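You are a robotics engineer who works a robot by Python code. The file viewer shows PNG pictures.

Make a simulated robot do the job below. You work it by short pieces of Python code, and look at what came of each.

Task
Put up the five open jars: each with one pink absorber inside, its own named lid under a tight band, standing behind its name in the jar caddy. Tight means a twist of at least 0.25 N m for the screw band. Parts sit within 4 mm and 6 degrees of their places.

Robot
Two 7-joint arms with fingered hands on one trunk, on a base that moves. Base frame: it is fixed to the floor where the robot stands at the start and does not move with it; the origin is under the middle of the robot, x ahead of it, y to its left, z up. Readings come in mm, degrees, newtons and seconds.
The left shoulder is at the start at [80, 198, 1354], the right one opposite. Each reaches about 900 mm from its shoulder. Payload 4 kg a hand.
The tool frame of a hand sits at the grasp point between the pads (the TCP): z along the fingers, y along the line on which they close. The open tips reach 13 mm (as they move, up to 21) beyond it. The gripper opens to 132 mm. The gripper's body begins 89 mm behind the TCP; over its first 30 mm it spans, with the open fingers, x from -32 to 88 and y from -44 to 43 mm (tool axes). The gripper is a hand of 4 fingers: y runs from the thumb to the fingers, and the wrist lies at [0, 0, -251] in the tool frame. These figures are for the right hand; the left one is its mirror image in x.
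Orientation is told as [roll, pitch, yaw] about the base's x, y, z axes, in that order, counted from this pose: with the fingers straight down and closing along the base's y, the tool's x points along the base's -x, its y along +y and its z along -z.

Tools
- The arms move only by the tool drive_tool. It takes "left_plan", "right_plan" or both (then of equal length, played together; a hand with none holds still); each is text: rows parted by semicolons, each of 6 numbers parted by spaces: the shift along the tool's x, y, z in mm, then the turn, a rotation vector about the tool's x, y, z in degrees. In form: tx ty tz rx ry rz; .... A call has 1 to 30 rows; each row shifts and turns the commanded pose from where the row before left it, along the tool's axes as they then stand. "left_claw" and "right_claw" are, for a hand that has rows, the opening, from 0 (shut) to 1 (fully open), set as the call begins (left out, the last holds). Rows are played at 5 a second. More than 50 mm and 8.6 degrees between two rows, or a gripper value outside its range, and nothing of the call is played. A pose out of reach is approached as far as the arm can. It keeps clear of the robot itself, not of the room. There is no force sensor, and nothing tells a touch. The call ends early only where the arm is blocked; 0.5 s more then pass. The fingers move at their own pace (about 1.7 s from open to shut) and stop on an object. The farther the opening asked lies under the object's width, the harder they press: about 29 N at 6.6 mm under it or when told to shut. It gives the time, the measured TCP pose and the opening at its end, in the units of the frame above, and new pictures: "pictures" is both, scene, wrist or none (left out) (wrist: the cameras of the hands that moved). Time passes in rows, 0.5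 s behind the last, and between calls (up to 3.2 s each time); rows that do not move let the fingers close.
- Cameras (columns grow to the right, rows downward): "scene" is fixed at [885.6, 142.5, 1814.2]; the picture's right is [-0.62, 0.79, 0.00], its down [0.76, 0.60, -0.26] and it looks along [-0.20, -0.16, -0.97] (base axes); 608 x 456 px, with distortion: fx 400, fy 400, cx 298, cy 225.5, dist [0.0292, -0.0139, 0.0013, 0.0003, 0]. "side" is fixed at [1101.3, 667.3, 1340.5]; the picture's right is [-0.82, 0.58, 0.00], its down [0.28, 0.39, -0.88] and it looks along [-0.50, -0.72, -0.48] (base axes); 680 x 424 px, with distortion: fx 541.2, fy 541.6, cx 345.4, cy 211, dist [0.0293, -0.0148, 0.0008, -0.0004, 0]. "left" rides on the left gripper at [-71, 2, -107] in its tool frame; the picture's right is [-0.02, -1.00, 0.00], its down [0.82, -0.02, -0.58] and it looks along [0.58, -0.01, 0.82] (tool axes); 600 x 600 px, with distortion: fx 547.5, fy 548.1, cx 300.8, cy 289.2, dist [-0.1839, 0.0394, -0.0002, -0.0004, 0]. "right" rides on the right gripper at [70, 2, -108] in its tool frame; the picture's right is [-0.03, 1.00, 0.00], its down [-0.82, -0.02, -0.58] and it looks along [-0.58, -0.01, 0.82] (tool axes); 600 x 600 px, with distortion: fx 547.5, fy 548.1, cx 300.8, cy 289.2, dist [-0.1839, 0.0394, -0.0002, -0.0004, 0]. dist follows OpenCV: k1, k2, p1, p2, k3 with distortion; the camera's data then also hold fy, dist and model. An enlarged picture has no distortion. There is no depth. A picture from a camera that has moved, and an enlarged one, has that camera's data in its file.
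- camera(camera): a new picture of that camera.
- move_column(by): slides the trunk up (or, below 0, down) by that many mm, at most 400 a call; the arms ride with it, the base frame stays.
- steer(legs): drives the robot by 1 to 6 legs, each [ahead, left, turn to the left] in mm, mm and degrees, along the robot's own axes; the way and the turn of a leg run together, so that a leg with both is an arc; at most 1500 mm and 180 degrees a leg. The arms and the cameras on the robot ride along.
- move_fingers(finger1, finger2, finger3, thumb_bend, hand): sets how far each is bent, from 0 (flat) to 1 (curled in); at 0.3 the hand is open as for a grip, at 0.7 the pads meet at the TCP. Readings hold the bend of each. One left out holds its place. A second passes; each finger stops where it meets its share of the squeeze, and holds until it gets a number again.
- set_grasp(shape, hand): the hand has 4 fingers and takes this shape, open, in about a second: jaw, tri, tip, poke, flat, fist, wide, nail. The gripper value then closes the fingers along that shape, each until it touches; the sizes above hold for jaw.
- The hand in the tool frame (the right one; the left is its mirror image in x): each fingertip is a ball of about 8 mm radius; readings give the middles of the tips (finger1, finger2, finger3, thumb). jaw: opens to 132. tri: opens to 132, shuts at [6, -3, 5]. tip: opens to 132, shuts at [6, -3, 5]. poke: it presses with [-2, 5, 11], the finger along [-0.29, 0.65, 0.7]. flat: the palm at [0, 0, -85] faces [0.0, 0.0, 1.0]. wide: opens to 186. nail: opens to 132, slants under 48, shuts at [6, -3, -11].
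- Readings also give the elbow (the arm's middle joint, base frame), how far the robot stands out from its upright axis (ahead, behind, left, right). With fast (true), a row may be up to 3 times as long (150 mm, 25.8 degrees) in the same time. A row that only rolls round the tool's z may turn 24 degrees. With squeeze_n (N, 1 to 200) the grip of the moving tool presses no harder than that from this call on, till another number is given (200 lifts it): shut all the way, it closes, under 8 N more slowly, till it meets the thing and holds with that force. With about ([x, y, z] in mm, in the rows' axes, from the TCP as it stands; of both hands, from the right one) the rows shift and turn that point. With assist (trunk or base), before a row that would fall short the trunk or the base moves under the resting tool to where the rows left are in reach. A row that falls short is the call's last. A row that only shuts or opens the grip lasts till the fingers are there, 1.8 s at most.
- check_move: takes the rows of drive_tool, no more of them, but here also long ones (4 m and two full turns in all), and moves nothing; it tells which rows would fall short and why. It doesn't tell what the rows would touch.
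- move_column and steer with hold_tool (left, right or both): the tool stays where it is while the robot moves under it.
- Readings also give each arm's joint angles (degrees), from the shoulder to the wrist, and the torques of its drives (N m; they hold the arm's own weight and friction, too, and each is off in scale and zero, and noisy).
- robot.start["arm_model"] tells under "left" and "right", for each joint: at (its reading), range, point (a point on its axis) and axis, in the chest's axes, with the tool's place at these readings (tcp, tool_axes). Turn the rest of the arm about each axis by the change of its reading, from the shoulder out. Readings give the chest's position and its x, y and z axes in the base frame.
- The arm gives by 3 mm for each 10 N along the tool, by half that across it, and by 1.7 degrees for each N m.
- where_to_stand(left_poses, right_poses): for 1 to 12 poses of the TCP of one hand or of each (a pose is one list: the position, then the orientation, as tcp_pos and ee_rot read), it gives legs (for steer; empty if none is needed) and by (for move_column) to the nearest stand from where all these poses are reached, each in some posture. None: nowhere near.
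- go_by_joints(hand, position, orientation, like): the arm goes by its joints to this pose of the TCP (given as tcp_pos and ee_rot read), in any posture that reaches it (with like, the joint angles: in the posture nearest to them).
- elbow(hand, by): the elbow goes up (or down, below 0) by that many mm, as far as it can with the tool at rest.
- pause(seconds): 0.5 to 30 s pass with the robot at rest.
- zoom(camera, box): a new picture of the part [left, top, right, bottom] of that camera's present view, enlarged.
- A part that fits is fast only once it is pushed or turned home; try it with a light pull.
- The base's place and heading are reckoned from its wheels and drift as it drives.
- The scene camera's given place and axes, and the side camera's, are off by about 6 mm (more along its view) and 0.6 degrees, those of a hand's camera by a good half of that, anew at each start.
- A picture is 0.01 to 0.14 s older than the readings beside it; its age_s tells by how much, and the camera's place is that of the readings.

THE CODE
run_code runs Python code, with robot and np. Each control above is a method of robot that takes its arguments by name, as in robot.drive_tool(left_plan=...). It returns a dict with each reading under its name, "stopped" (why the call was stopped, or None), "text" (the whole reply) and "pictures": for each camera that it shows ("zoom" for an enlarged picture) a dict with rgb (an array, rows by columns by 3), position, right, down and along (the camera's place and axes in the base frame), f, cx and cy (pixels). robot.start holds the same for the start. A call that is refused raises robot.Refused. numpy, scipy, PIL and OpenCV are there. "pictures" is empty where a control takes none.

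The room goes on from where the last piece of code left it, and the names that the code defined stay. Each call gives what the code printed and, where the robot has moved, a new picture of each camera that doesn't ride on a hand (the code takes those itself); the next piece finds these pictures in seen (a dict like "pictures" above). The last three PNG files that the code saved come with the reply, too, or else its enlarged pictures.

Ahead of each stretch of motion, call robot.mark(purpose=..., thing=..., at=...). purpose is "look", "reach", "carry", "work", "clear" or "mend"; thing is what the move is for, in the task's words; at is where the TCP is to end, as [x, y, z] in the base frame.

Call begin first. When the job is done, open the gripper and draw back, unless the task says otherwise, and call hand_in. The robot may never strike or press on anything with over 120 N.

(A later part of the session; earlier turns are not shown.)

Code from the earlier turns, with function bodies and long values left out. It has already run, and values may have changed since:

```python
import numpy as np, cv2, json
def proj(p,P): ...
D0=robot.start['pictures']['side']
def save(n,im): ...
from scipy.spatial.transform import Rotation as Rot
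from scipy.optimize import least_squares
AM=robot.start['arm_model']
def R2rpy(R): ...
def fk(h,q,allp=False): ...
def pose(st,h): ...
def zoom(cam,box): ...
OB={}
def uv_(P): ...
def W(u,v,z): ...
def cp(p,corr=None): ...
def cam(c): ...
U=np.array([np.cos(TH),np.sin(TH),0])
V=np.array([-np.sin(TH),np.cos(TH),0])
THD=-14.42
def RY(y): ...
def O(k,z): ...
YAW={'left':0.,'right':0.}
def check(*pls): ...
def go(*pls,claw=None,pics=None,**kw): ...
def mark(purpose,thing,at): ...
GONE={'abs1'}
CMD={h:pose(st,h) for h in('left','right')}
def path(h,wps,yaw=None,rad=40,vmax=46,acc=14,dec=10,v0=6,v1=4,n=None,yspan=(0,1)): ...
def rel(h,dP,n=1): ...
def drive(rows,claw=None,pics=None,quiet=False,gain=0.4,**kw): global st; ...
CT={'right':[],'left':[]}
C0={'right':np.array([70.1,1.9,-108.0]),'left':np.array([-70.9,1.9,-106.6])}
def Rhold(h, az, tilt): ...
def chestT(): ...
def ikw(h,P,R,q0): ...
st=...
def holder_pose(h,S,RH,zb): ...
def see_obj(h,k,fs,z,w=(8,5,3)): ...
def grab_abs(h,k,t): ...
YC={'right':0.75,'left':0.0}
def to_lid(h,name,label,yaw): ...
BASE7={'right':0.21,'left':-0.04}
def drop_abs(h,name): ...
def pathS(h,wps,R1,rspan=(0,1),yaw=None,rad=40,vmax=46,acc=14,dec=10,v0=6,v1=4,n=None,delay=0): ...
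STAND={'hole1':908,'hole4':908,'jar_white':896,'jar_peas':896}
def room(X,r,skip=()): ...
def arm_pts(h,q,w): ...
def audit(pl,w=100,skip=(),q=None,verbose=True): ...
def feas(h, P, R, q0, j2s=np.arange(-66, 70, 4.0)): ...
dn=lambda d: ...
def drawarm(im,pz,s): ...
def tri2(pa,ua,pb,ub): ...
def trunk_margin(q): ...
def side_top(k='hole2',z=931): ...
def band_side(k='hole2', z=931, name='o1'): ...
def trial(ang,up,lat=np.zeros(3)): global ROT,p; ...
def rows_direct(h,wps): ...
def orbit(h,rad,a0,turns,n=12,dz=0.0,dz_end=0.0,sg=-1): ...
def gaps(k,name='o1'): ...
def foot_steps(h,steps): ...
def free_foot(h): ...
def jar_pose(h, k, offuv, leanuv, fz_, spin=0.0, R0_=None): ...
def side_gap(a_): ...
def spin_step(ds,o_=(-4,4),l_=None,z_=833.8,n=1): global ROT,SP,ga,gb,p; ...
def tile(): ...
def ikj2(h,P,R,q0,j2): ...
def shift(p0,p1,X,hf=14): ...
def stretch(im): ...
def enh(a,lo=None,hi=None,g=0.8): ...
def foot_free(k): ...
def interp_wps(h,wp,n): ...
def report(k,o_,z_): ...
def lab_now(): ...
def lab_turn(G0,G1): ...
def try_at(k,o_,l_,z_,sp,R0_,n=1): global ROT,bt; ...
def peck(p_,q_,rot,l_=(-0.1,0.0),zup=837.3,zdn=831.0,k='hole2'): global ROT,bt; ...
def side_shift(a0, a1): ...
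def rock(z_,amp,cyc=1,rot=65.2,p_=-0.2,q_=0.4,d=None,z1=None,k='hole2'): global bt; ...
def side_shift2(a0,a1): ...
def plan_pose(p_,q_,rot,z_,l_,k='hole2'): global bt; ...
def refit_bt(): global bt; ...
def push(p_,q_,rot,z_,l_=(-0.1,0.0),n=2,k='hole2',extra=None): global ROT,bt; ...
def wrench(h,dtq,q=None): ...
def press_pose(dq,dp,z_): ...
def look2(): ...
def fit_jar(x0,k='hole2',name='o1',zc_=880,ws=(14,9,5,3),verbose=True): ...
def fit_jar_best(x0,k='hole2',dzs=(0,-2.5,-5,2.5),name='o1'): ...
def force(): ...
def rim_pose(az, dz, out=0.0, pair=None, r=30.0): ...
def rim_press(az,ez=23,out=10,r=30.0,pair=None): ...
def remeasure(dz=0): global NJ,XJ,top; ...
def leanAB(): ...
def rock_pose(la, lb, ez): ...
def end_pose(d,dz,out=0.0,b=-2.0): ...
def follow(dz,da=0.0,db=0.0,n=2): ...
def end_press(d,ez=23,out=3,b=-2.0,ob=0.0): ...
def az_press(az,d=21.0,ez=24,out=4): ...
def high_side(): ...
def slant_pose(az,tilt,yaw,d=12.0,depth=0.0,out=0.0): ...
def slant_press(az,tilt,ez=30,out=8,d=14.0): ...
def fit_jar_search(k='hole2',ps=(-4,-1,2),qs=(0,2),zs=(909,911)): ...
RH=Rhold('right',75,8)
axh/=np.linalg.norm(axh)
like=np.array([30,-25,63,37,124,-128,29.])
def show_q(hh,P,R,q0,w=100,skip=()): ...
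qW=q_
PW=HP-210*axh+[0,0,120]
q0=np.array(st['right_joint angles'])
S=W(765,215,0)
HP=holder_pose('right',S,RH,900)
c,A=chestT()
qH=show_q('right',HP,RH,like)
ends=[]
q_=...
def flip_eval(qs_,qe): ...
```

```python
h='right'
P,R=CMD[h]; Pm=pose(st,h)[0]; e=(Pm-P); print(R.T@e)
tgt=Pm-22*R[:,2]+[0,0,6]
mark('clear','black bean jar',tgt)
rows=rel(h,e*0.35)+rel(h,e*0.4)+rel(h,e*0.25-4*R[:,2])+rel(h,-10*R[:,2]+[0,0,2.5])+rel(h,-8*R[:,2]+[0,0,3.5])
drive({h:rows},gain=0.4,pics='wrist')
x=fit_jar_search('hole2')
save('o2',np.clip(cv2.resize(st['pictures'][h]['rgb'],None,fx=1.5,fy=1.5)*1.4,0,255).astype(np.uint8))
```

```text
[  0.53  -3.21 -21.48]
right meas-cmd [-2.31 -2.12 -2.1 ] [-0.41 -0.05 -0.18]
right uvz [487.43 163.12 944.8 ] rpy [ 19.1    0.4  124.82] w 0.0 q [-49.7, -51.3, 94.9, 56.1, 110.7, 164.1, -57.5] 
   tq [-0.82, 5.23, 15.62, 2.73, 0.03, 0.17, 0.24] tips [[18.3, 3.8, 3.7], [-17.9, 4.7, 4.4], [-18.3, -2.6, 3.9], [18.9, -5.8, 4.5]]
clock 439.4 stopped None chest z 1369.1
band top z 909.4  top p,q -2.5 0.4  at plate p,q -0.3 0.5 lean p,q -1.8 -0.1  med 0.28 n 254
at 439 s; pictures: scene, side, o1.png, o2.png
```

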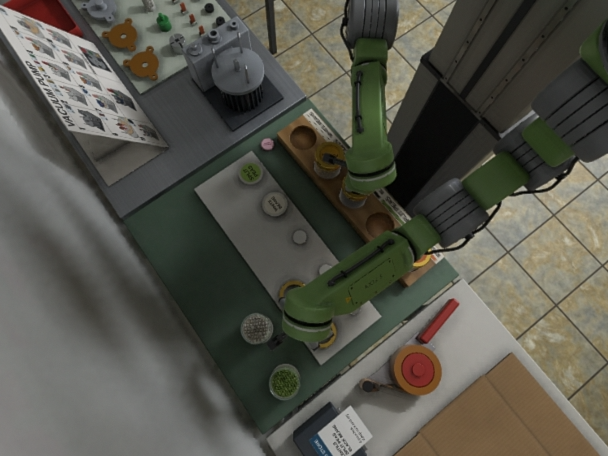

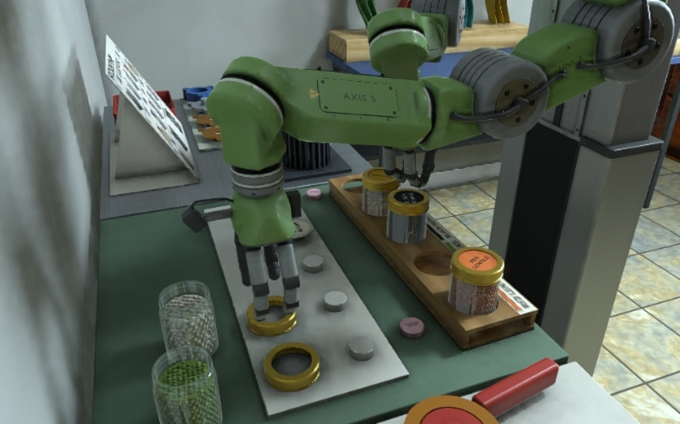

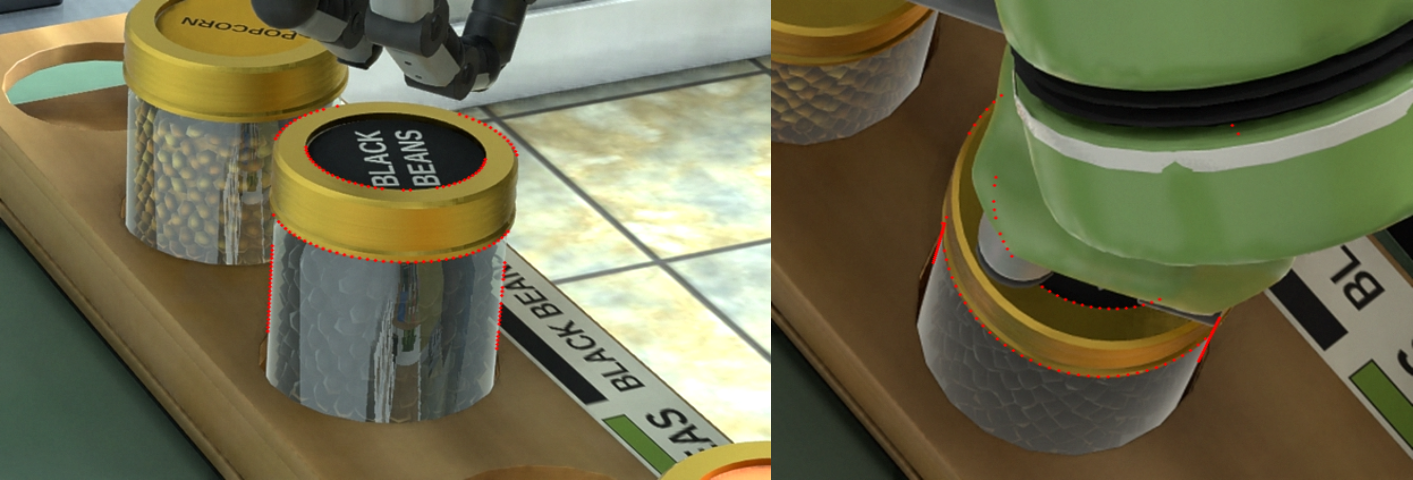

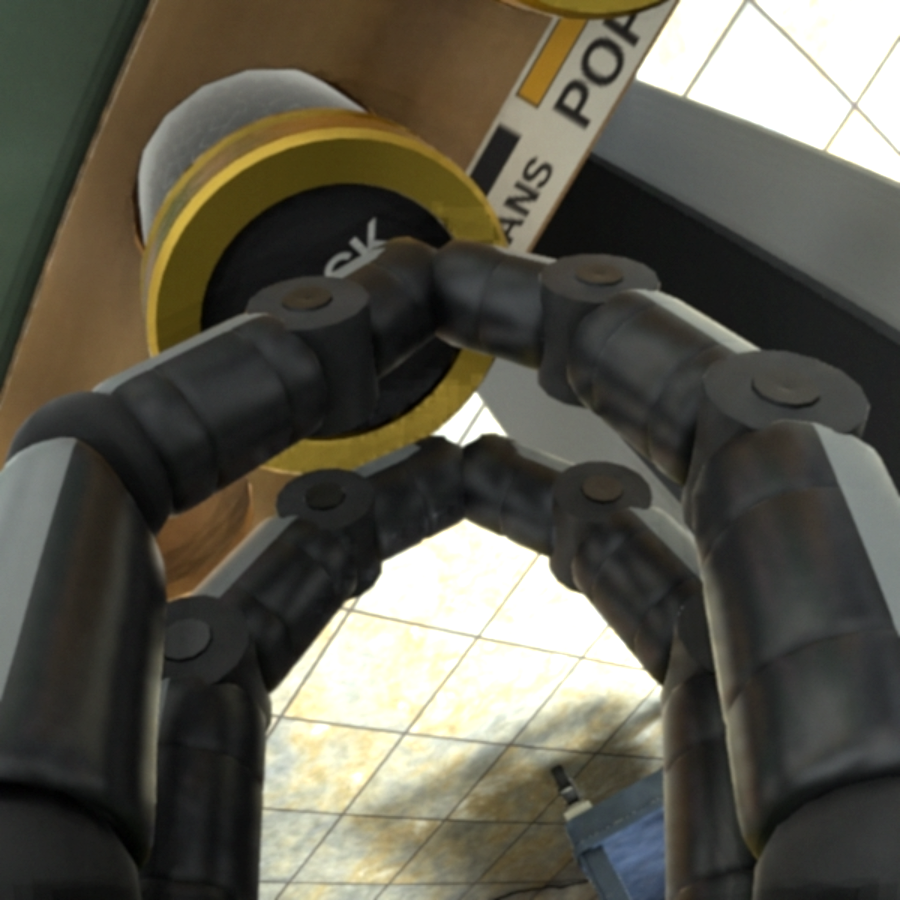

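```python
c,A=chestT()
q0=np.array(st['right_joint angles'])
qs=np.array([-7,-49,73,100,119,132,-16.]); T,Rr=fk('right',qs); Ps=A@T+c; Rs=A@Rr
print(uv_(Ps),Ps[2],R2rpy(Rs),THD, 'z dir',uv_(Rs[:,2]),Rs[2,2])
qe=np.array([64,-14,87,14,132,-137,45.]); T,Rr=fk('right',qe); Pe=A@T+c; Re=A@Rr
print(uv_(Pe),Pe[2],R2rpy(Re),'z dir',uv_(Re[:,2]),Re[2,2])
print(flip_eval(qs,qe)); print(flip_eval(q0,qe))
for f_ in np.linspace(0,1,11):
    q=qs+(qe-qs)*f_; T,Rr,pts=fk('right',q,True); T=A@T+c; pts=pts@A.T+c
    print(q.round(0),uv_(T).round(0),round(T[2]),'z',uv_((A@Rr)[:,2]).round(2),round((A@Rr)[2,2],2),'wr',uv_(pts[5]).round(0),round(pts[5][2]),'el',uv_(pts[3]).round(0),round(pts[3][2]),trunk_margin(q))
print(qH, uv_(HP),HP[2])
```

```text
[680.9  -42.81] 1028.592214256505 [-22.47  -1.51  45.56] -14.42 z dir [ 0.34 -0.17] -0.9237468133287446
[ 718.82 -246.45] 1102.5112795862453 [   6.13   81.49 -143.87] z dir [0.71 0.69] -0.14714787454256648
(990, 248, 1029, {'sign': 22, 'trunk': -4})
(906, 271, 937, {'hole1': 25, 'hole2': 3, 'wall': 39, 'sign': 52, 'trunk': 10})
[ -7. -49.  73. 100. 119. 132. -16.] [681. -43.] 1029 z [ 0.34 -0.17] -0.92 wr [595.  -0.] 1261 el [324. -35.] 1120 28
[  0. -46.  74.  91. 120. 105. -10.] [ 749. -142.] 1057 z [ 0.5  -0.44] -0.74 wr [624. -31.] 1244 el [342. -32.] 1122 10
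[  7. -42.  76.  83. 122.  78.  -4.] [ 803. -224.] 1109 z [ 0.62 -0.62] -0.48 wr [647. -68.] 1229 el [360. -33.] 1125 -4
[ 14. -38.  77.  74. 123.  51.   2.] [ 843. -279.] 1168 z [ 0.72 -0.67] -0.18 wr [ 663. -110.] 1214 el [377. -39.] 1129 9
[ 21. -35.  79.  66. 124.  24.   8.] [ 871. -307.] 1222 z [ 0.79 -0.6 ] 0.09 wr [ 672. -156.] 1201 el [392. -48.] 1135 20
[ 28. -32.  80.  57. 126.  -2.  14.] [ 887. -311.] 1260 z [ 0.86 -0.42] 0.29 wr [ 671. -204.] 1188 el [404. -61.] 1142 29
[ 36. -28.  81.  48. 127. -29.  21.] [ 889. -299.] 1274 z [ 0.9  -0.18] 0.39 wr [ 662. -253.] 1177 el [412. -76.] 1150 36
[ 43. -24.  83.  40. 128. -56.  27.] [ 875. -278.] 1262 z [0.92 0.09] 0.38 wr [ 644. -301.] 1166 el [417. -94.] 1159 40
[ 50. -21.  84.  31. 129. -83.  33.] [ 843. -259.] 1225 z [0.9  0.35] 0.28 wr [ 617. -346.] 1156 el [ 418. -112.] 1169 42
[  57.  -18.   86.   23.  131. -110.   39.] [ 790. -246.] 1169 z [0.83 0.56] 0.09 wr [ 583. -386.] 1147 el [ 414. -131.] 1180 42
[  64.  -14.   87.   14.  132. -137.   45.] [ 719. -246.] 1103 z [0.71 0.69] -0.15 wr [ 541. -420.] 1140 el [ 407. -149.] 1192 40
[ -0.02 -19.48  55.12  36.31 112.28 -86.81   8.75] [764.23 212.13] 933.4175193028802
at 439 s; pictures: none, as the robot has not moved
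```

```python
import time
lo,hi=np.array(AM['right']['range']).T
def tm(q):
    j1,j2=np.radians(q[:2]); rad=152*np.cos(j1)+72*np.sin(j1)-168*np.sin(-j2)-51; axl=-(152*np.sin(j1)-72*np.cos(j1))-62
    return float(np.hypot(max(rad,0),max(axl,0)) if max(rad,axl)>0 else max(rad,axl))
def TRq(q,hh='right'):
    T,Rr=fk(hh,q); return A@T+c,A@Rr
qW=np.array([64,-14,87,14,132,-137,45.]); PW,RW=TRq(qW); Pn,Rn=pose(st,'right')
def cost(x):
    a,b=x[:7],x[7:]; T0,R0=TRq(a); T1,R1=TRq(b); L=np.linalg.norm(T1-T0)+1e-6; d=(T1-T0)/L; r=[]
    for f_ in np.linspace(0,1,11):
        q=a+(b-a)*f_; T,Rr=TRq(q); s_=np.clip((T-T0)@d,0,L)
        r.append(max(0,np.linalg.norm(T-T0-s_*d)-178)); r.append(max(0,12-tm(q))*2); r.append(max(0,min(T0[2],T1[2])-25-T[2]))
        rm=room(*arm_pts('right',q,10)); r.append(max(0,75-min(rm.values())))
        r.append(max(0,(uv_(T)[1]-40)))
    r+=list((T0-Pn)*0.02)+list(np.degrees(Rot.from_matrix(Rn.T@R0).as_rotvec())*0.06)+list((T1-PW)*0.03)+list(np.degrees(Rot.from_matrix(RW.T@R1).as_rotvec())*0.1)+list((b-a)*0.02)+list((b-qW)*0.03)+list((a-q0)*0.02)
    return np.array(r)
t0=time.time()
s_=least_squares(cost,np.r_[qs,qW],bounds=(np.r_[lo,lo]+4,np.r_[hi,hi]-4),max_nfev=25); print(time.time()-t0,s_.cost)
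qa,qb=s_.x[:7],s_.x[7:]
for q in (qa,qb):
    T,Rr=TRq(q); print(q.round(0),uv_(T).round(0),round(T[2]),R2rpy(Rr).round(0),'z',uv_(Rr[:,2]).round(2),Rr[2,2].round(2))
print(flip_eval(qa,qb))
```

```text
7.777986764907837 59.27423194615587
[-10. -40.  61.  95. 121.  91. -26.] [784. -83.] 1034 [-43.  28.  70.] z [ 0.65 -0.41] -0.64
[  59.   -8.   86.   14.  133. -123.   43.] [ 777. -257.] 1175 [ 81.  89. -73.] z [0.76 0.65] -0.0
(976, 180, 1034, {'sign': 40, 'trunk': 10})
at 439 s; pictures: none, as the robot has not moved
```

```python
Pa,Ra=TRq(qa)
Pr=CMD['right'][0]
pr=pathS('right',[Pr+[0,0,32]+12*U,W(640,40,1010),Pa],Ra,rspan=(0.05,1),yaw=85,rad=[25,120],v0=6,acc=9,dec=7,v1=4,vmax=40)
qs_=audit(pr,w=10)
for q in qs_: print(q.round(0),trunk_margin(q))
print(check(pr))
Ab=O('abs4',0)
pl=path('left',[W(640,362,912),Ab+[0,0,856]],yaw=0,rad=60,v0=5,acc=10,v1=4)
qs_=audit(pl,w=59)
for q,(P,R) in zip(qs_,pl['wps']): print(uv_(P).round(0),round(P[2]),q.round(0),trunk_margin(q))
print(check(pl))
print(feas('left',Ab+[0,0,814],RY(0),qs_[-1]).round(0))
```

```text
right n 15 end q [-10. -37.  56.  98. 120.  93. -28.] err 0.0 {'hole1': (49, 0), 'hole2': (23, 0)}
[-50. -52.  95.  59. 110. 164. -57.] 100
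[-50. -55.  95.  64. 107. 164. -56.] 101
[-49. -57.  95.  69. 103. 164. -57.] 100
[-45. -58.  95.  71.  98. 164. -61.] 97
[-41. -58.  94.  74.  97. 160. -61.] 92
[-37. -56.  90.  79.  98. 155. -61.] 86
[-32. -54.  86.  84. 100. 149. -59.] 79
[-27. -51.  81.  87. 103. 142. -57.] 71
[-22. -48.  77.  90. 107. 134. -55.] 63
[-18. -44.  72.  92. 111. 126. -52.] 53
[-14. -41.  68.  93. 114. 119. -48.] 46
[-12. -39.  65.  94. 117. 112. -44.] 40
[-11. -37.  61.  96. 119. 105. -39.] 37
[-10. -37.  58.  97. 120.  99. -34.] 35
[-10. -37.  56.  98. 120.  93. -28.] 36
right hand would fall short: row 1, 2 (row 1: joint 3, 6 at its end (1 is at the shoulder); short by 9.0 mm and 1.0 degrees; another posture of the arm reaches the last pose; with assist the robot looks for a place from which the rows are in reach)
left n 9 end q [   2.  -56.   69.   82.   39. -116.  127.] err 0.0 {'hole4': (33, 8), 'jar_white': (48, 0), 'jar_peas': (71, 0), 'caddy': (13, 8)}
[781. 347.] 915 [  -3.  -11.   68.   44.   44. -126.  137.] 67
[763. 349.] 914 [  -2.  -17.   71.   47.   45. -127.  137.] 53
[735. 352.] 914 [  -2.  -24.   74.   52.   46. -128.  137.] 33
[699. 356.] 913 [  -2.  -34.   77.   60.   46. -129.  138.] 15
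[657. 361.] 906 [  -1.  -45.   78.   69.   46. -128.  136.] 12
[625. 365.] 891 [  -0.  -51.   75.   76.   43. -124.  133.] 10
[604. 368.] 874 [   1.  -54.   72.   79.   41. -120.  130.] 8
[592. 370.] 862 [   1.  -56.   70.   81.   39. -117.  128.] 7
[586. 371.] 856 [   2.  -56.   69.   82.   39. -116.  127.] 6
every row is in reach
[[   2.  -66.   90.   55.   28.  -94.  116.]
 [   2.  -62.   82.   62.   30.  -98.  118.]
 [   2.  -58.   74.   69.   32. -102.  120.]
 [   2.  -54.   67.   75.   34. -106.  122.]
 [   2.  -50.   59.   81.   35. -109.  123.]
 [   2.  -46.   52.   86.   37. -113.  125.]
 [   2.  -42.   45.   91.   38. -116.  127.]
 [   2.  -38.   38.   96.   40. -118.  128.]
 [   2.  -34.   31.  101.   41. -121.  130.]
 [   2.  -30.   23.  106.   43. -123.  131.]
 [   2.  -26.   16.  110.   44. -125.  132.]
 [   2.  -22.    8.  115.   45. -126.  133.]
 [   2.  -18.    1.  119.   45. -127.  133.]
 [   2.  -14.   -7.  123.   46. -128.  134.]
 [   2.  -10.  -15.  127.   46. -128.  134.]
 [   2.   -6.  -23.  131.   45. -128.  134.]]
at 439 s; pictures: scene, side
```

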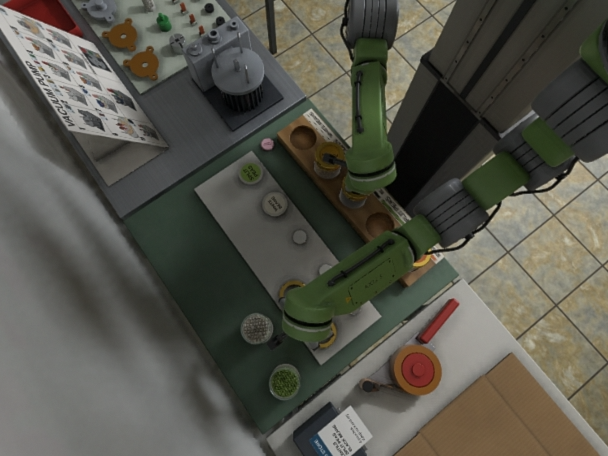

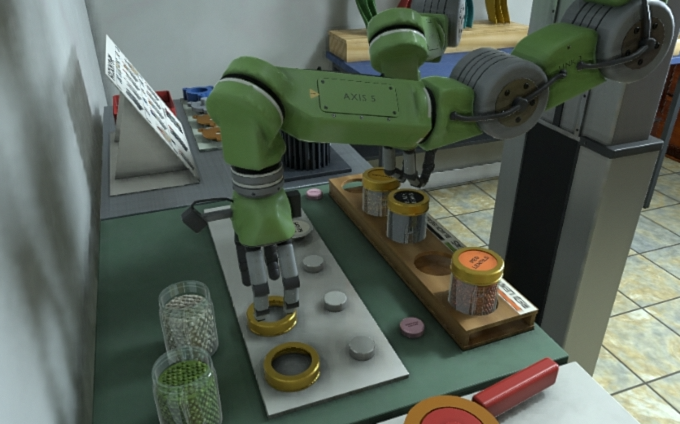

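```python
Pr=CMD['right'][0]
pr=pathS('right',[Pr+70*U-22*V+[0,0,10],W(680,10,1005),Pa],Ra,rspan=(0.0,1),yaw=85,rad=[60,120],v0=8,acc=9,dec=7,v1=4,vmax=40)
qs_=audit(pr,w=10)
for q,(P,R) in zip(qs_,pr['wps']): print(uv_(P).round(0),round(P[2]),q.round(0),trunk_margin(q))
print(check(pr))
RL=Rot.from_rotvec(np.radians(2.2)*U).as_matrix()@RY(0)
pl=pathS('left',[W(650,358,912),Ab+[0,0,814]-42*RL[:,2]],RL,rspan=(0,0.6),yaw=0,rad=60,v0=5,acc=10,v1=4,delay=5)
qs_=audit(pl,w=59)
for q,(P,R) in zip(qs_,pl['wps']): print(uv_(P).round(0),round(P[2]),q.round(0),trunk_margin(q))
print(check(pl,pr))
```

```text
right n 14 end q [-10. -41.  62.  94. 121.  91. -26.] err 0.0 {'hole1': (42, 1), 'hole2': (18, 0)}
[500. 161.] 948 [-50. -51.  93.  60. 109. 162. -55.] 101
[519. 154.] 951 [-49. -51.  92.  62. 108. 160. -53.] 100
[546. 142.] 956 [-46. -51.  91.  65. 106. 156. -52.] 98
[576. 121.] 964 [-43. -51.  90.  69. 105. 152. -52.] 94
[603.  94.] 974 [-38. -52.  88.  73. 105. 148. -52.] 89
[628.  66.] 984 [-34. -53.  86.  78. 106. 142. -51.] 82
[655.  39.] 994 [-29. -52.  83.  82. 108. 136. -50.] 74
[682.  12.] 1003 [-24. -50.  80.  85. 110. 129. -49.] 66
[709. -14.] 1012 [-19. -48.  77.  87. 113. 122. -47.] 56
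[734. -37.] 1019 [-15. -45.  74.  89. 116. 115. -44.] 47
[753. -56.] 1025 [-12. -43.  71.  90. 119. 108. -41.] 41
[768. -69.] 1029 [-11. -42.  68.  91. 120. 102. -37.] 37
[779. -78.] 1032 [-10. -41.  65.  93. 121.  96. -32.] 35
[784. -83.] 1034 [-10. -41.  62.  94. 121.  91. -26.] 36
every row is in reach
left n 14 end q [  -1.  -56.   69.   82.   36. -116.  129.] err 0.0 {'hole4': (33, 13), 'jar_white': (39, 4), 'jar_peas': (63, 4), 'caddy': (12, 13)}
[790. 346.] 915 [  -3.   -8.   67.   42.   44. -125.  136.] 75
[790. 346.] 915 [  -3.   -8.   67.   42.   44. -125.  136.] 75
[790. 346.] 915 [  -3.   -8.   67.   42.   44. -125.  136.] 75
[790. 346.] 915 [  -3.   -8.   67.   42.   44. -125.  136.] 75
[790. 346.] 915 [  -3.   -8.   67.   42.   44. -125.  136.] 75
[781. 347.] 915 [  -3.  -11.   68.   44.   44. -126.  137.] 67
[763. 348.] 914 [  -3.  -16.   71.   47.   44. -127.  138.] 53
[735. 351.] 914 [  -3.  -24.   74.   52.   45. -128.  138.] 33
[699. 354.] 913 [  -3.  -34.   77.   60.   45. -129.  139.] 18
[658. 358.] 904 [  -3.  -44.   77.   69.   43. -127.  138.] 18
[626. 363.] 888 [  -2.  -51.   75.   75.   41. -124.  135.] 16
[605. 366.] 873 [  -2.  -54.   72.   79.   39. -120.  132.] 15
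[592. 369.] 861 [  -1.  -56.   70.   81.   37. -117.  130.] 14
[586. 370.] 856 [  -1.  -56.   69.   82.   36. -116.  129.] 13
every row is in reach
at 439 s; pictures: scene, side
```

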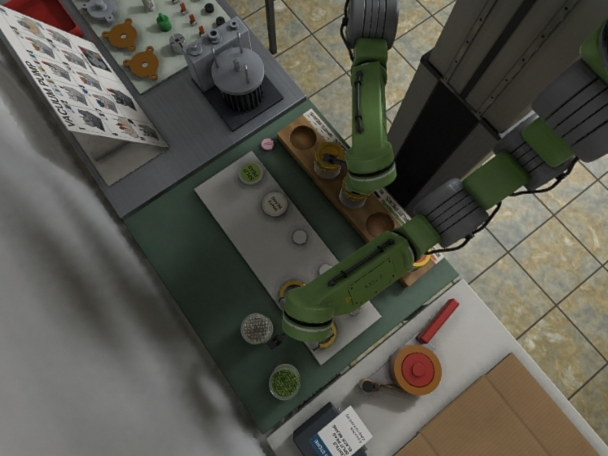

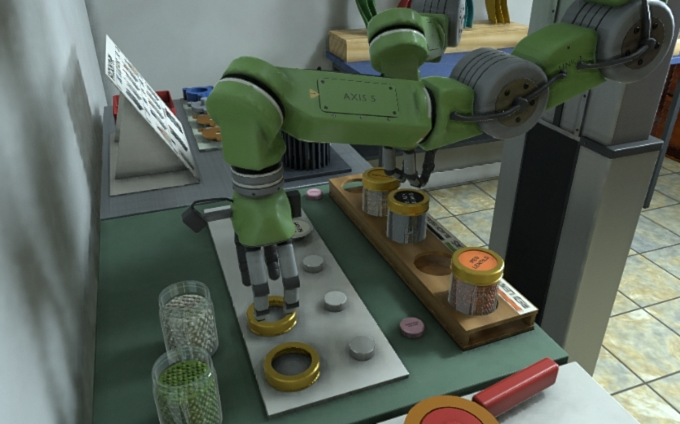

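```python
mark('reach','pink absorber',O('abs4',814.3))
go(pl,pr,pics='wrist')
h='left'
t,xy=see_obj(h,'abs4',['far','near'],811.1); print(xy-OB['abs4'])
c,A=chestT(); print(flip_eval(np.array(st['right_joint angles']),qb))
```

```text
left meas-cmd [ 0.79  1.37 -3.27] [ 0.02  0.1  -0.18]
right meas-cmd [-0.38  0.17  0.81] [-0.14  0.09 -0.19]
left uvz [586.23 371.18 852.7 ] rpy [ 2.2   0.1  -0.18] w 59.3 q [-0.9, -58.5, 72.8, 78.6, 35.3, -113.7, 127.9] 
   tq [0.1, 1.36, 9.97, 5.81, -0.14, -0.08, 0.04] tips [[-18.5, 37.4, 4.8], [18.1, 38.1, 4.6], [18.4, -38.1, 4.6], [-18.1, -38.7, 5.4]]
right uvz [ 783.65  -82.96 1034.5 ] rpy [-43.2   28.3   84.52] w 0.0 q [-10.3, -38.1, 58.2, 97.4, 119.8, 93.6, -28.1] 
   tq [-1.36, 5.3, 13.22, 3.74, -0.47, -0.45, 0.18] tips [[18.3, 3.8, 3.7], [-17.9, 4.7, 4.4], [-18.3, -2.6, 3.9], [18.9, -5.8, 4.5]]
clock 442.6 stopped None chest z 1365.2
left rows 14 err [ 0.79  1.37 -3.27]
right rows 14 err [-0.38  0.17  0.82]
abs4 seen at [661.84 214.1 ] shift [2.03 0.41] [('abs4:far', 29, 0.18), ('abs4:near', 24, 0.14)]
abs4 in tool [-0.09 -0.13 40.05]
[2.03 0.41]
(978, 183, 1035, {'sign': 40, 'trunk': 13})
at 443 s; pictures: scene, side, o1.png
```

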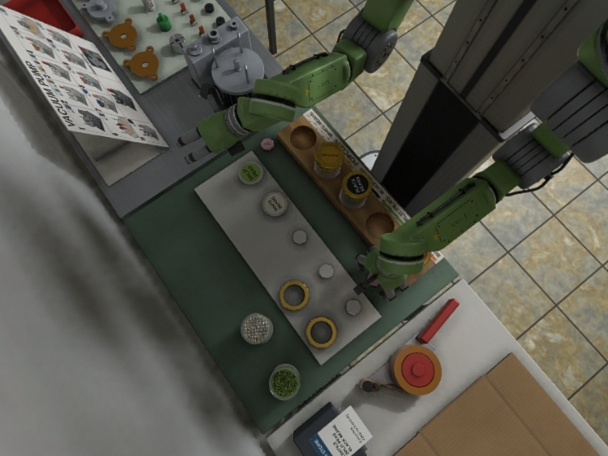

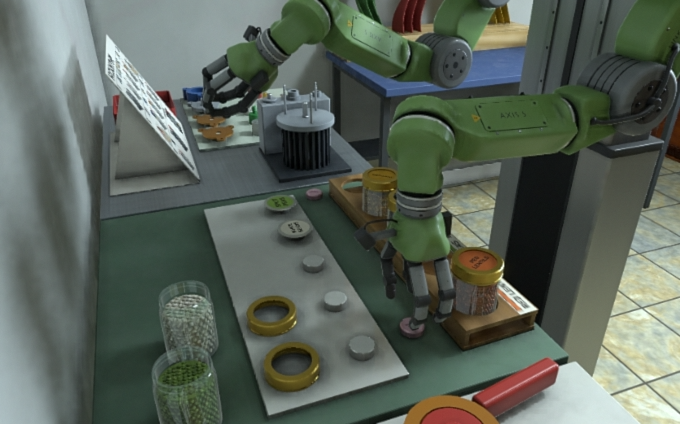

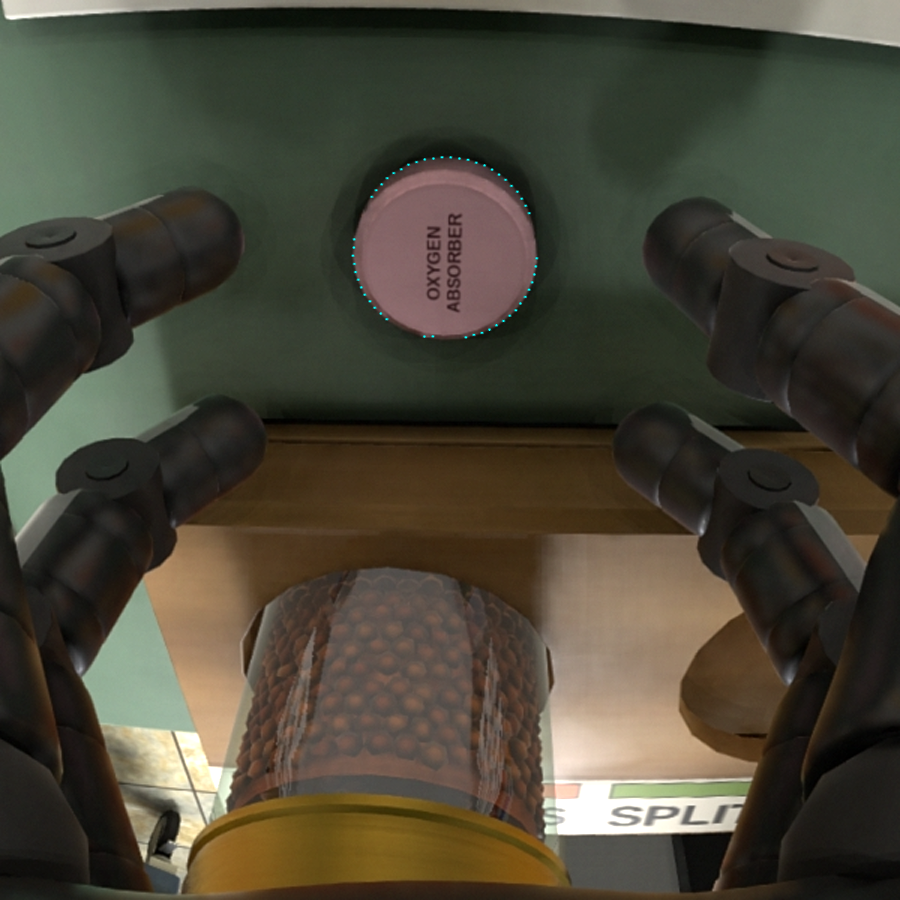

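```python
Pb,Rb=TRq(qb)
mark('clear','holding hand out of the way',Pb)
r=robot.go_by_joints(hand='right',position=[float(x) for x in Pb],orientation=[float(x) for x in R2rpy(Rb)],like=[float(x) for x in qb])
print(r['text']); st={**r,'pictures':st['pictures']}
CMD['right']=pose(st,'right')
print(pose(st,'left')[0],CMD['left'][0])
```

```text
clock: 447.9
left_tcp_pos: [660.9, 212.3, 851.7]
left_ee_rot: [2.2, 0.1, -14.5]
left_grip_width: 59.3
left_shape: jaw
left_bend: [0.52, 0.52, 0.52, 0.52]
left_fingertips: [[-18.5, 37.4, 4.8], [18.1, 38.1, 4.6], [18.4, -38.1, 4.6], [-18.1, -38.7, 5.4]]
left_joint angles: [-0.9, -58.5, 73.0, 77.9, 34.9, -113.0, 127.6]
left_joint torques: [0.33, 1.1, 9.81, 6.25, -0.09, -0.03, -0.01]
left_elbow: [357.8, 283.5, 1126.1]
right_tcp_pos: [686.6, -442.0, 1172.7]
right_ee_rot: [84.2, 88.5, -69.8]
right_grip_width: 0.0
right_shape: jaw
right_bend: [0.73, 0.71, 0.72, 0.71]
right_fingertips: [[18.3, 3.8, 3.7], [-17.9, 4.7, 4.4], [-18.3, -2.6, 3.9], [17.7, -6.4, 4.1]]
right_joint angles: [59.1, -4.7, 62.8, 44.4, 134.4, -122.8, 53.8]
right_joint torques: [-1.69, 11.39, 16.95, 3.33, 0.67, 0.83, 0.21]
right_elbow: [375.2, -259.6, 1141.7]
trunk travel left (down, up): [-775.0, 65.0]
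robot x, y, heading: [300.7, 93.7, -14.2]
stands out: [527.0, 275.0, 275.0, 647.0]
chest position: [300.6, 92.4, 1367.2]
chest axes: [[0.9698, -0.2439, -0.0009], [0.2439, 0.9698, 0.0009], [0.0007, -0.0011, 1.0]]
[660.9 212.3 851.7] [659.73 212.68 854.66]
at 448 s; pictures: scene, side
```

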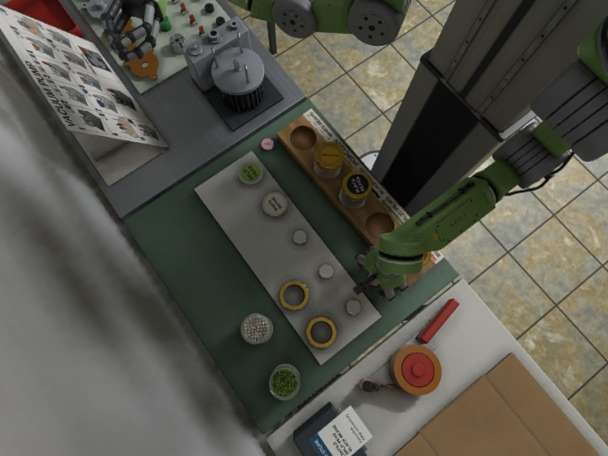

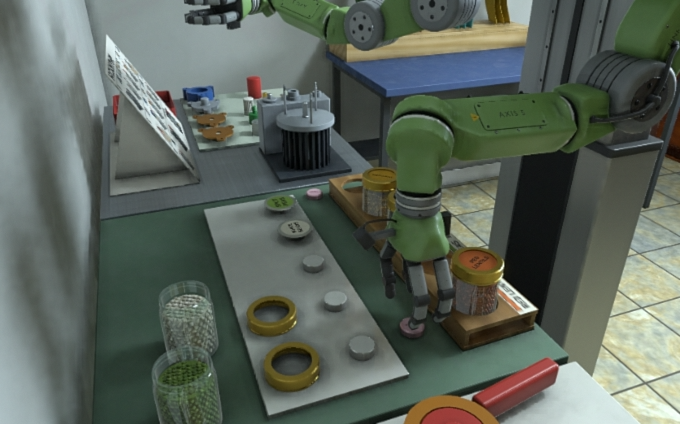

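```python
h='left'; o='right'
st['pictures']={h:cam(h)}
t,xy=see_obj(h,'abs4',['far','near'],811.1)
mark('reach','pink absorber',O('abs4',814.3))
CMD[h]=(0.5*(CMD[h][0]+pose(st,h)[0]),CMD[h][1])
t2=t.copy(); t2[2]-=1.2
grab_abs(h,'abs4',t2)
print(st['left_grip_width'],st['left_fingertips'],st['left_joint torques'])
save('o2',np.clip(cv2.resize(st['pictures'][h]['rgb'],None,fx=1.5,fy=1.5)*1.4,0,255).astype(np.uint8))
```

```text
abs4 seen at [658.71 215.19] shift [-1.1  1.5] [('abs4:far', 35, 0.22), ('abs4:near', 24, 0.07)]
abs4 in tool [ 1.49  0.6  42.48]
at table z 814.1 give -0.9028014157800044
left meas-cmd [-0.72 -1.3  -0.8 ] [-0.02  0.05 -0.01]
left uvz [584.93 370.23 814.2 ] rpy [ 2.2   0.1  -0.08] w 16.2 q [-0.5, -55.8, 68.9, 76.0, 32.5, -108.3, 124.9] 
   tq [0.59, 0.34, 9.25, 5.9, -0.18, -0.16, -0.02] tips [[-18.4, 14.8, 5.2], [18.0, 16.9, 4.7], [17.4, -17.0, 4.6], [-17.5, -16.0, 5.0]]
clock 450.2 stopped None chest z 1356.4
16.2 [[-18.4, 14.8, 5.2], [18.0, 16.9, 4.7], [17.4, -17.0, 4.6], [-17.5, -16.0, 5.0]] [0.59, 0.34, 9.25, 5.9, -0.18, -0.16, -0.02]
at 450 s; pictures: scene, side, o1.png, o2.png
```

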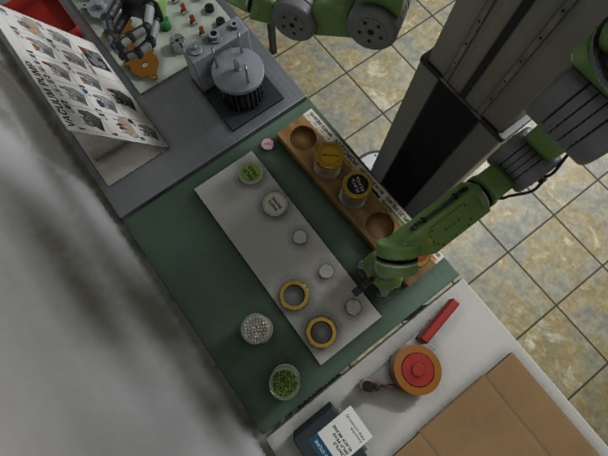

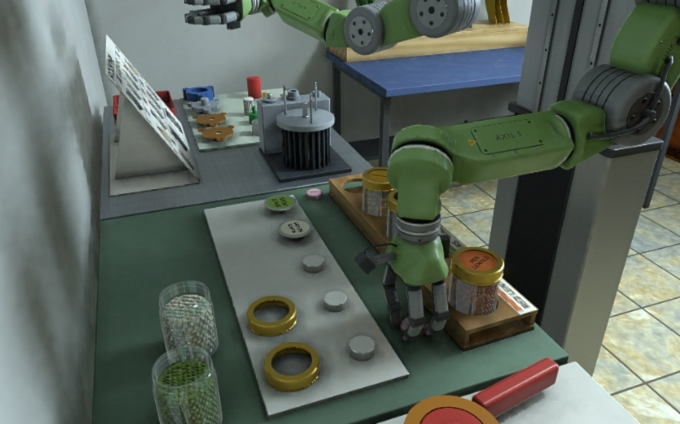

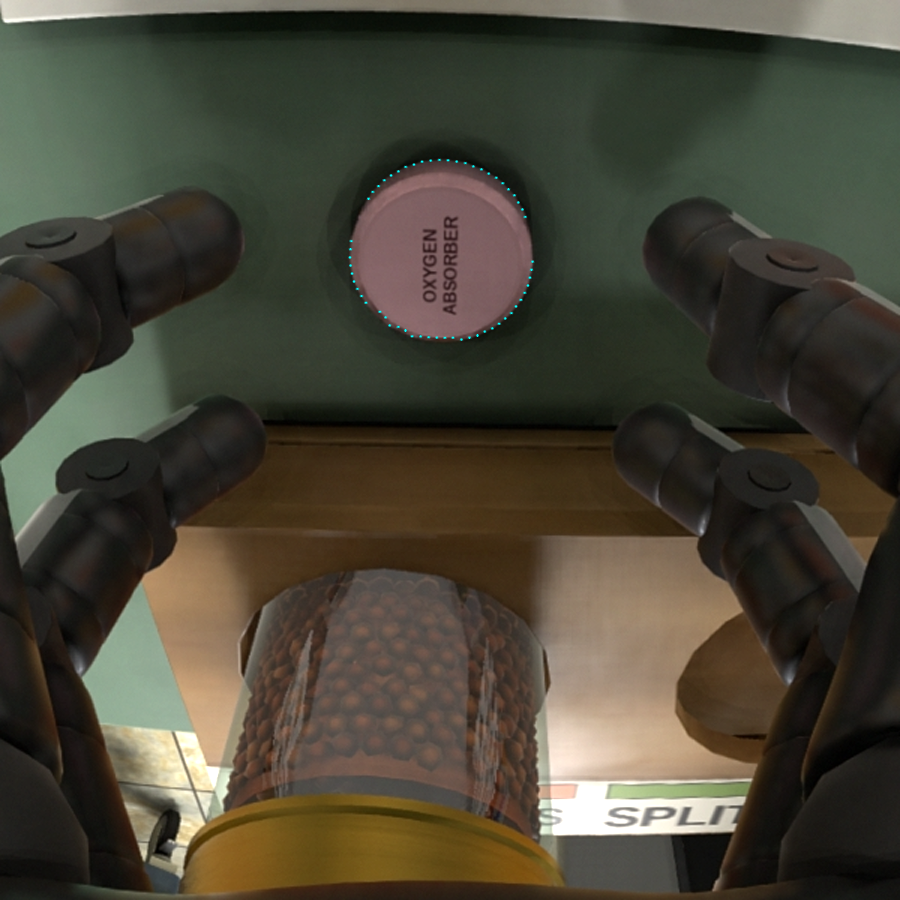

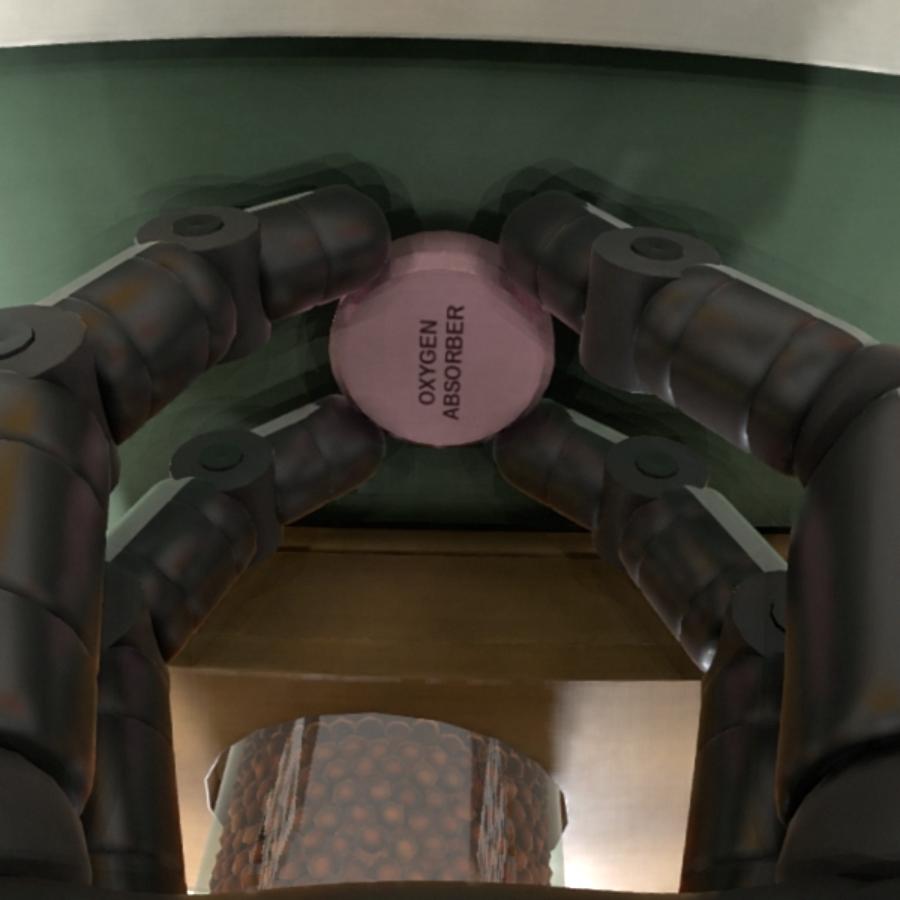

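```python
name='white'; label='white bean'
P=CMD[h][0]; J=O('jar_white',0); d=(J-P)*[1,1,0]; d/=np.linalg.norm(d)
pl=pathS(h,[P+[0,0,70]+8*d,J-95*d+[0,0,935],J+[0,0,935],J+[0,0,910.3]],RY(0),rspan=(0.3,0.8),yaw=0,rad=[50,60,20],v1=2.5,dec=6)
qs_=audit(pl,w=16,skip=('jar_white',))
print([trunk_margin(q) for q in qs_]); print(check(pl))
assert min(trunk_margin(q) for q in qs_)>=8
mark('carry','pink absorber into the %s jar'%label,J+[0,0,910])
go(pl,pics='wrist')
t,xy=see_obj(h,'jar_white',['side','near'],896)
```

```text
left n 14 end q [  -7.   26.   44.   24.   38. -114.  135.] err 0.0 {'hole4': (18, 0), 'jar_peas': (69, 13), 'wall': (56, 12), 'caddy': (10, 0)}
[11, 12, 14, 18, 21, 29, 53, 82, 109, 132, 152, 163, 166, 166]
every row is in reach
left meas-cmd [-0.19  2.45 -1.2 ] [0.03 0.1  0.12]
left uvz [890.87 298.35 909.1 ] rpy [0.   0.1  0.12] w 16.0 q [-7.1, 24.8, 47.6, 19.5, 36.6, -112.2, 133.6] 
   tq [0.86, 18.2, 13.3, 5.81, -0.02, -0.06, -0.07] tips [[-17.6, 11.8, 3.5], [17.9, 12.7, 4.5], [18.0, -16.6, 4.6], [-19.1, -12.5, 3.2]]
clock 453.9 stopped None chest z 1355.4
left rows 14 err [-0.19  2.45 -1.2 ]
jar_white seen at [937.05  64.  ] shift [-0.24 -0.65] [('jar_white:side', 28, 0.21), ('jar_white:near', 24, 0.18)]
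jar_white in tool [ 0.18 -1.47 13.85]
at 454 s; pictures: scene, side, o1.png
```

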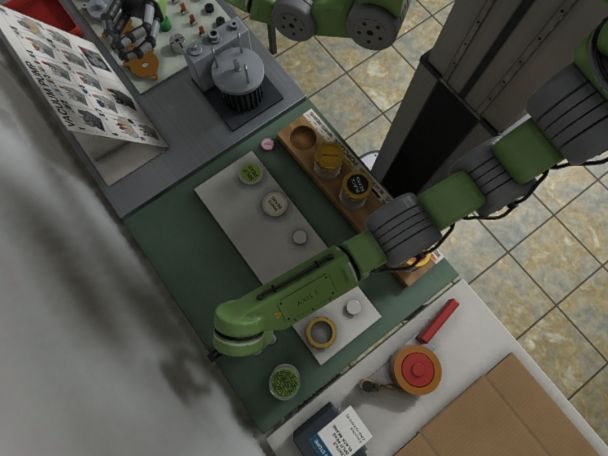

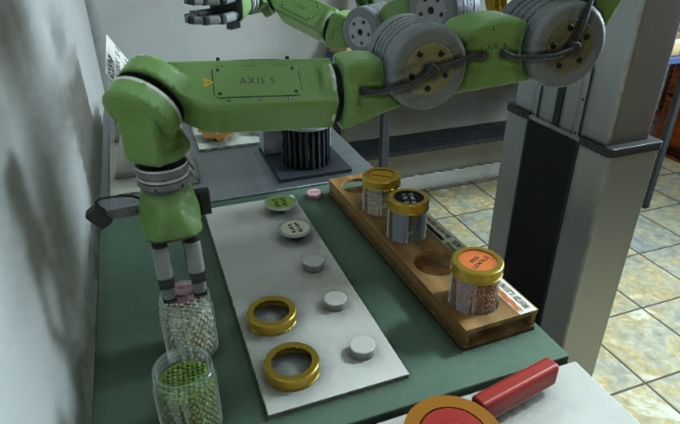

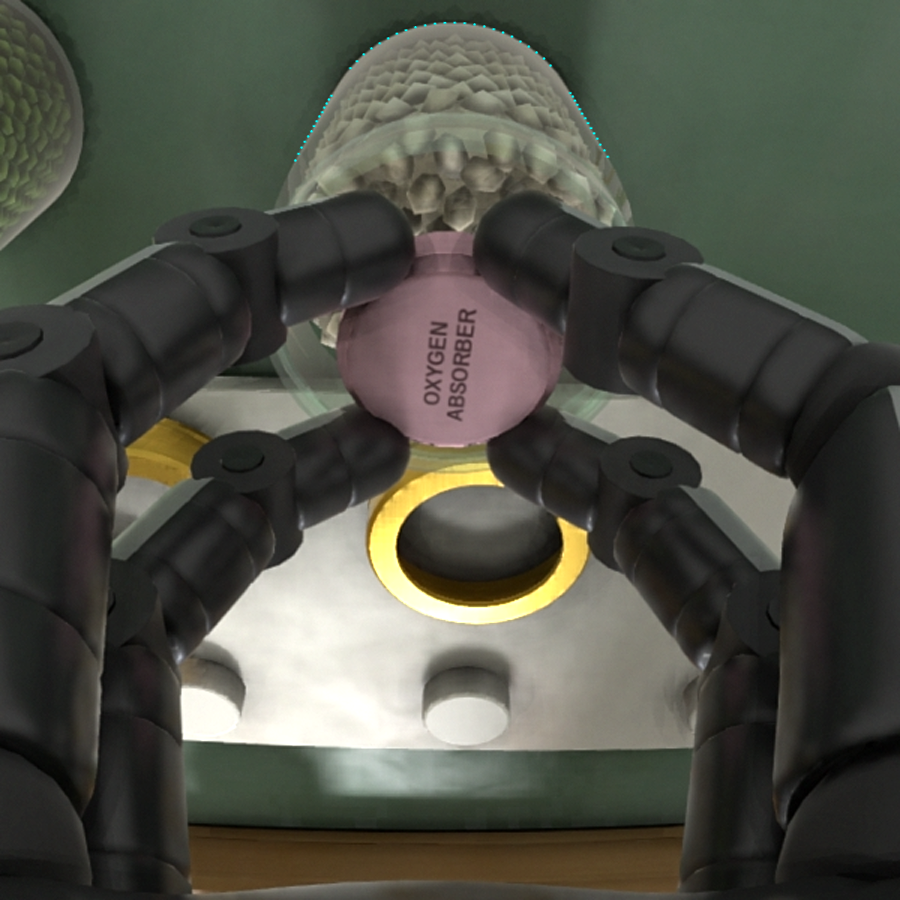

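```python
u,v=proj(cp(D0),O('jar_white',895))[0]; p=zoom('side',[u-66,v-41,u+66,v+41]); save('o2',np.clip(p['rgb']*1.8,0,255).astype(np.uint8))
```

```text
at 454 s; pictures: o2.png
```

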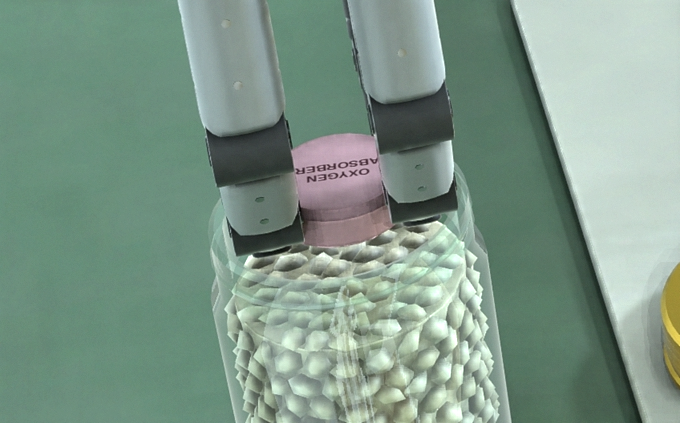

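```python
drop_abs(h,'white'); print(st['left_grip_width'],st['left_fingertips'])
u,v=proj(cp(D0),O('jar_white',890))[0]; p=zoom('side',[u-66,v-41,u+66,v+41]); save('o3',np.clip(p['rgb']*1.8,0,255).astype(np.uint8))
```

```text
25.5 [[-17.8, 18.4, 4.4], [18.3, 17.4, 4.2], [18.0, -22.0, 4.5], [-19.6, -17.5, 4.0]]
at 455 s; pictures: scene, side, o2.png, o3.png
```

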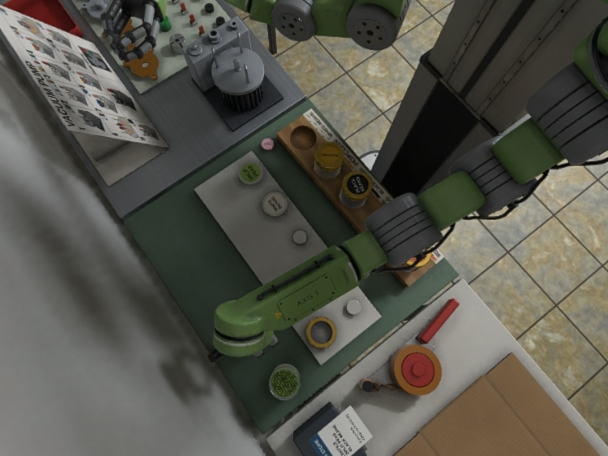

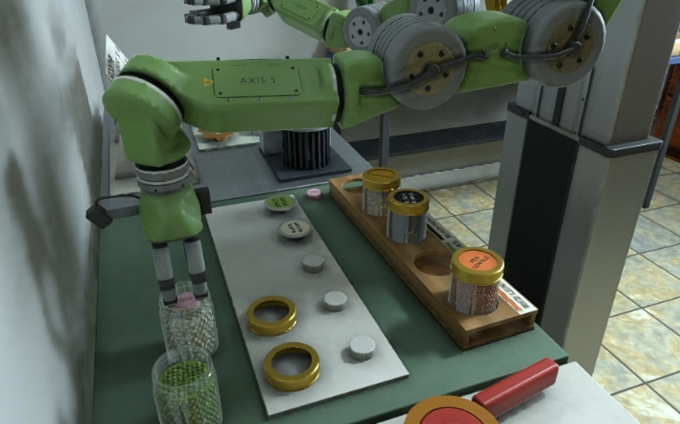

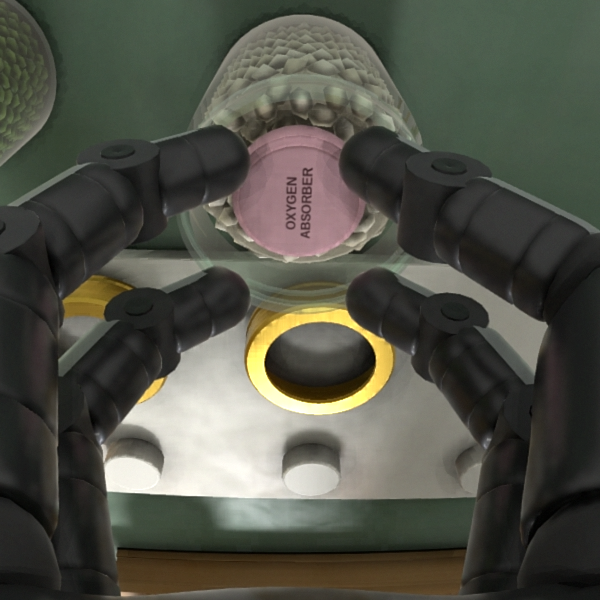

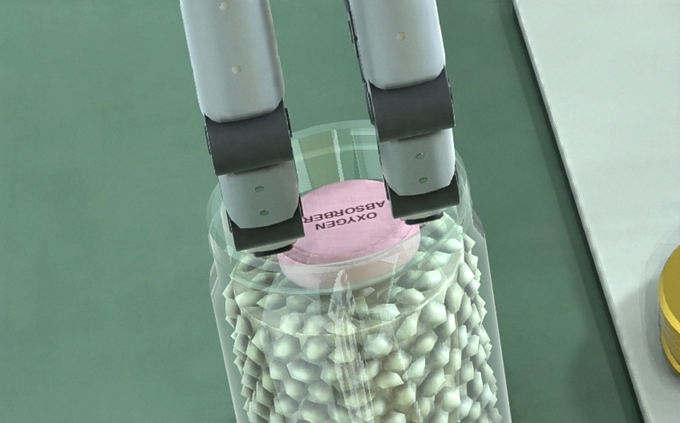

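```python
P=CMD[h][0]; Ld=O('lid_white',0); d=(Ld-P)*[1,1,0]; d/=np.linalg.norm(d)
pl=path(h,[P+[0,0,30],P-100*U+0.25*((Ld-P)@V)*V+[0,0,32],Ld-25*d+[0,0,915],Ld+[0,0,872]],yaw=-25,rad=[25,80,50],v0=10,v1=4)
qs_=audit(pl,w=27,skip=('jar_white',)); print([trunk_margin(q) for q in qs_],[round(q[6]) for q in qs_]); print(check(pl))
assert min(trunk_margin(q) for q in qs_)>=8
t,xy=to_lid(h,'white',label,-25)
```

```text
left n 11 end q [ -43.  -10.   71.   33.   38. -115.  145.] err 0.0 {'jar_peas': (67, 0), 'wall': (58, 0)}
[161, 140, 106, 81, 71, 74, 81, 88, 92, 93, 94] [133, 136, 138, 141, 144, 147, 150, 151, 150, 147, 145]
every row is in reach
left meas-cmd [-0.86  0.31  0.4 ] [-0.   -0.    0.12]
left uvz [673.54  64.56 872.4 ] rpy [  0.     0.   -24.88] w 27.6 q [-42.6, -10.6, 73.5, 30.1, 37.4, -113.6, 144.8] 
   tq [0.44, 11.72, 13.68, 6.37, -0.1, 0.06, -0.09] tips [[-18.6, 20.4, 4.1], [18.4, 21.1, 5.0], [18.0, -22.0, 4.5], [-19.2, -22.3, 4.9]]
clock 458.0 stopped None chest z 1354.5
left rows 11 err [-0.87  0.31  0.4 ]
lid_white seen at [ 669.49 -106.16] shift [ 0.22 -0.65] [('lid_white:lab', 50, 0.07), ('lid_white:far', 28, 0.21), ('lid_white:near', 24, 0.06)]
lid_white in tool [ 0.54  0.09 45.59]
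at 458 s; pictures: scene, side, o1.png
```

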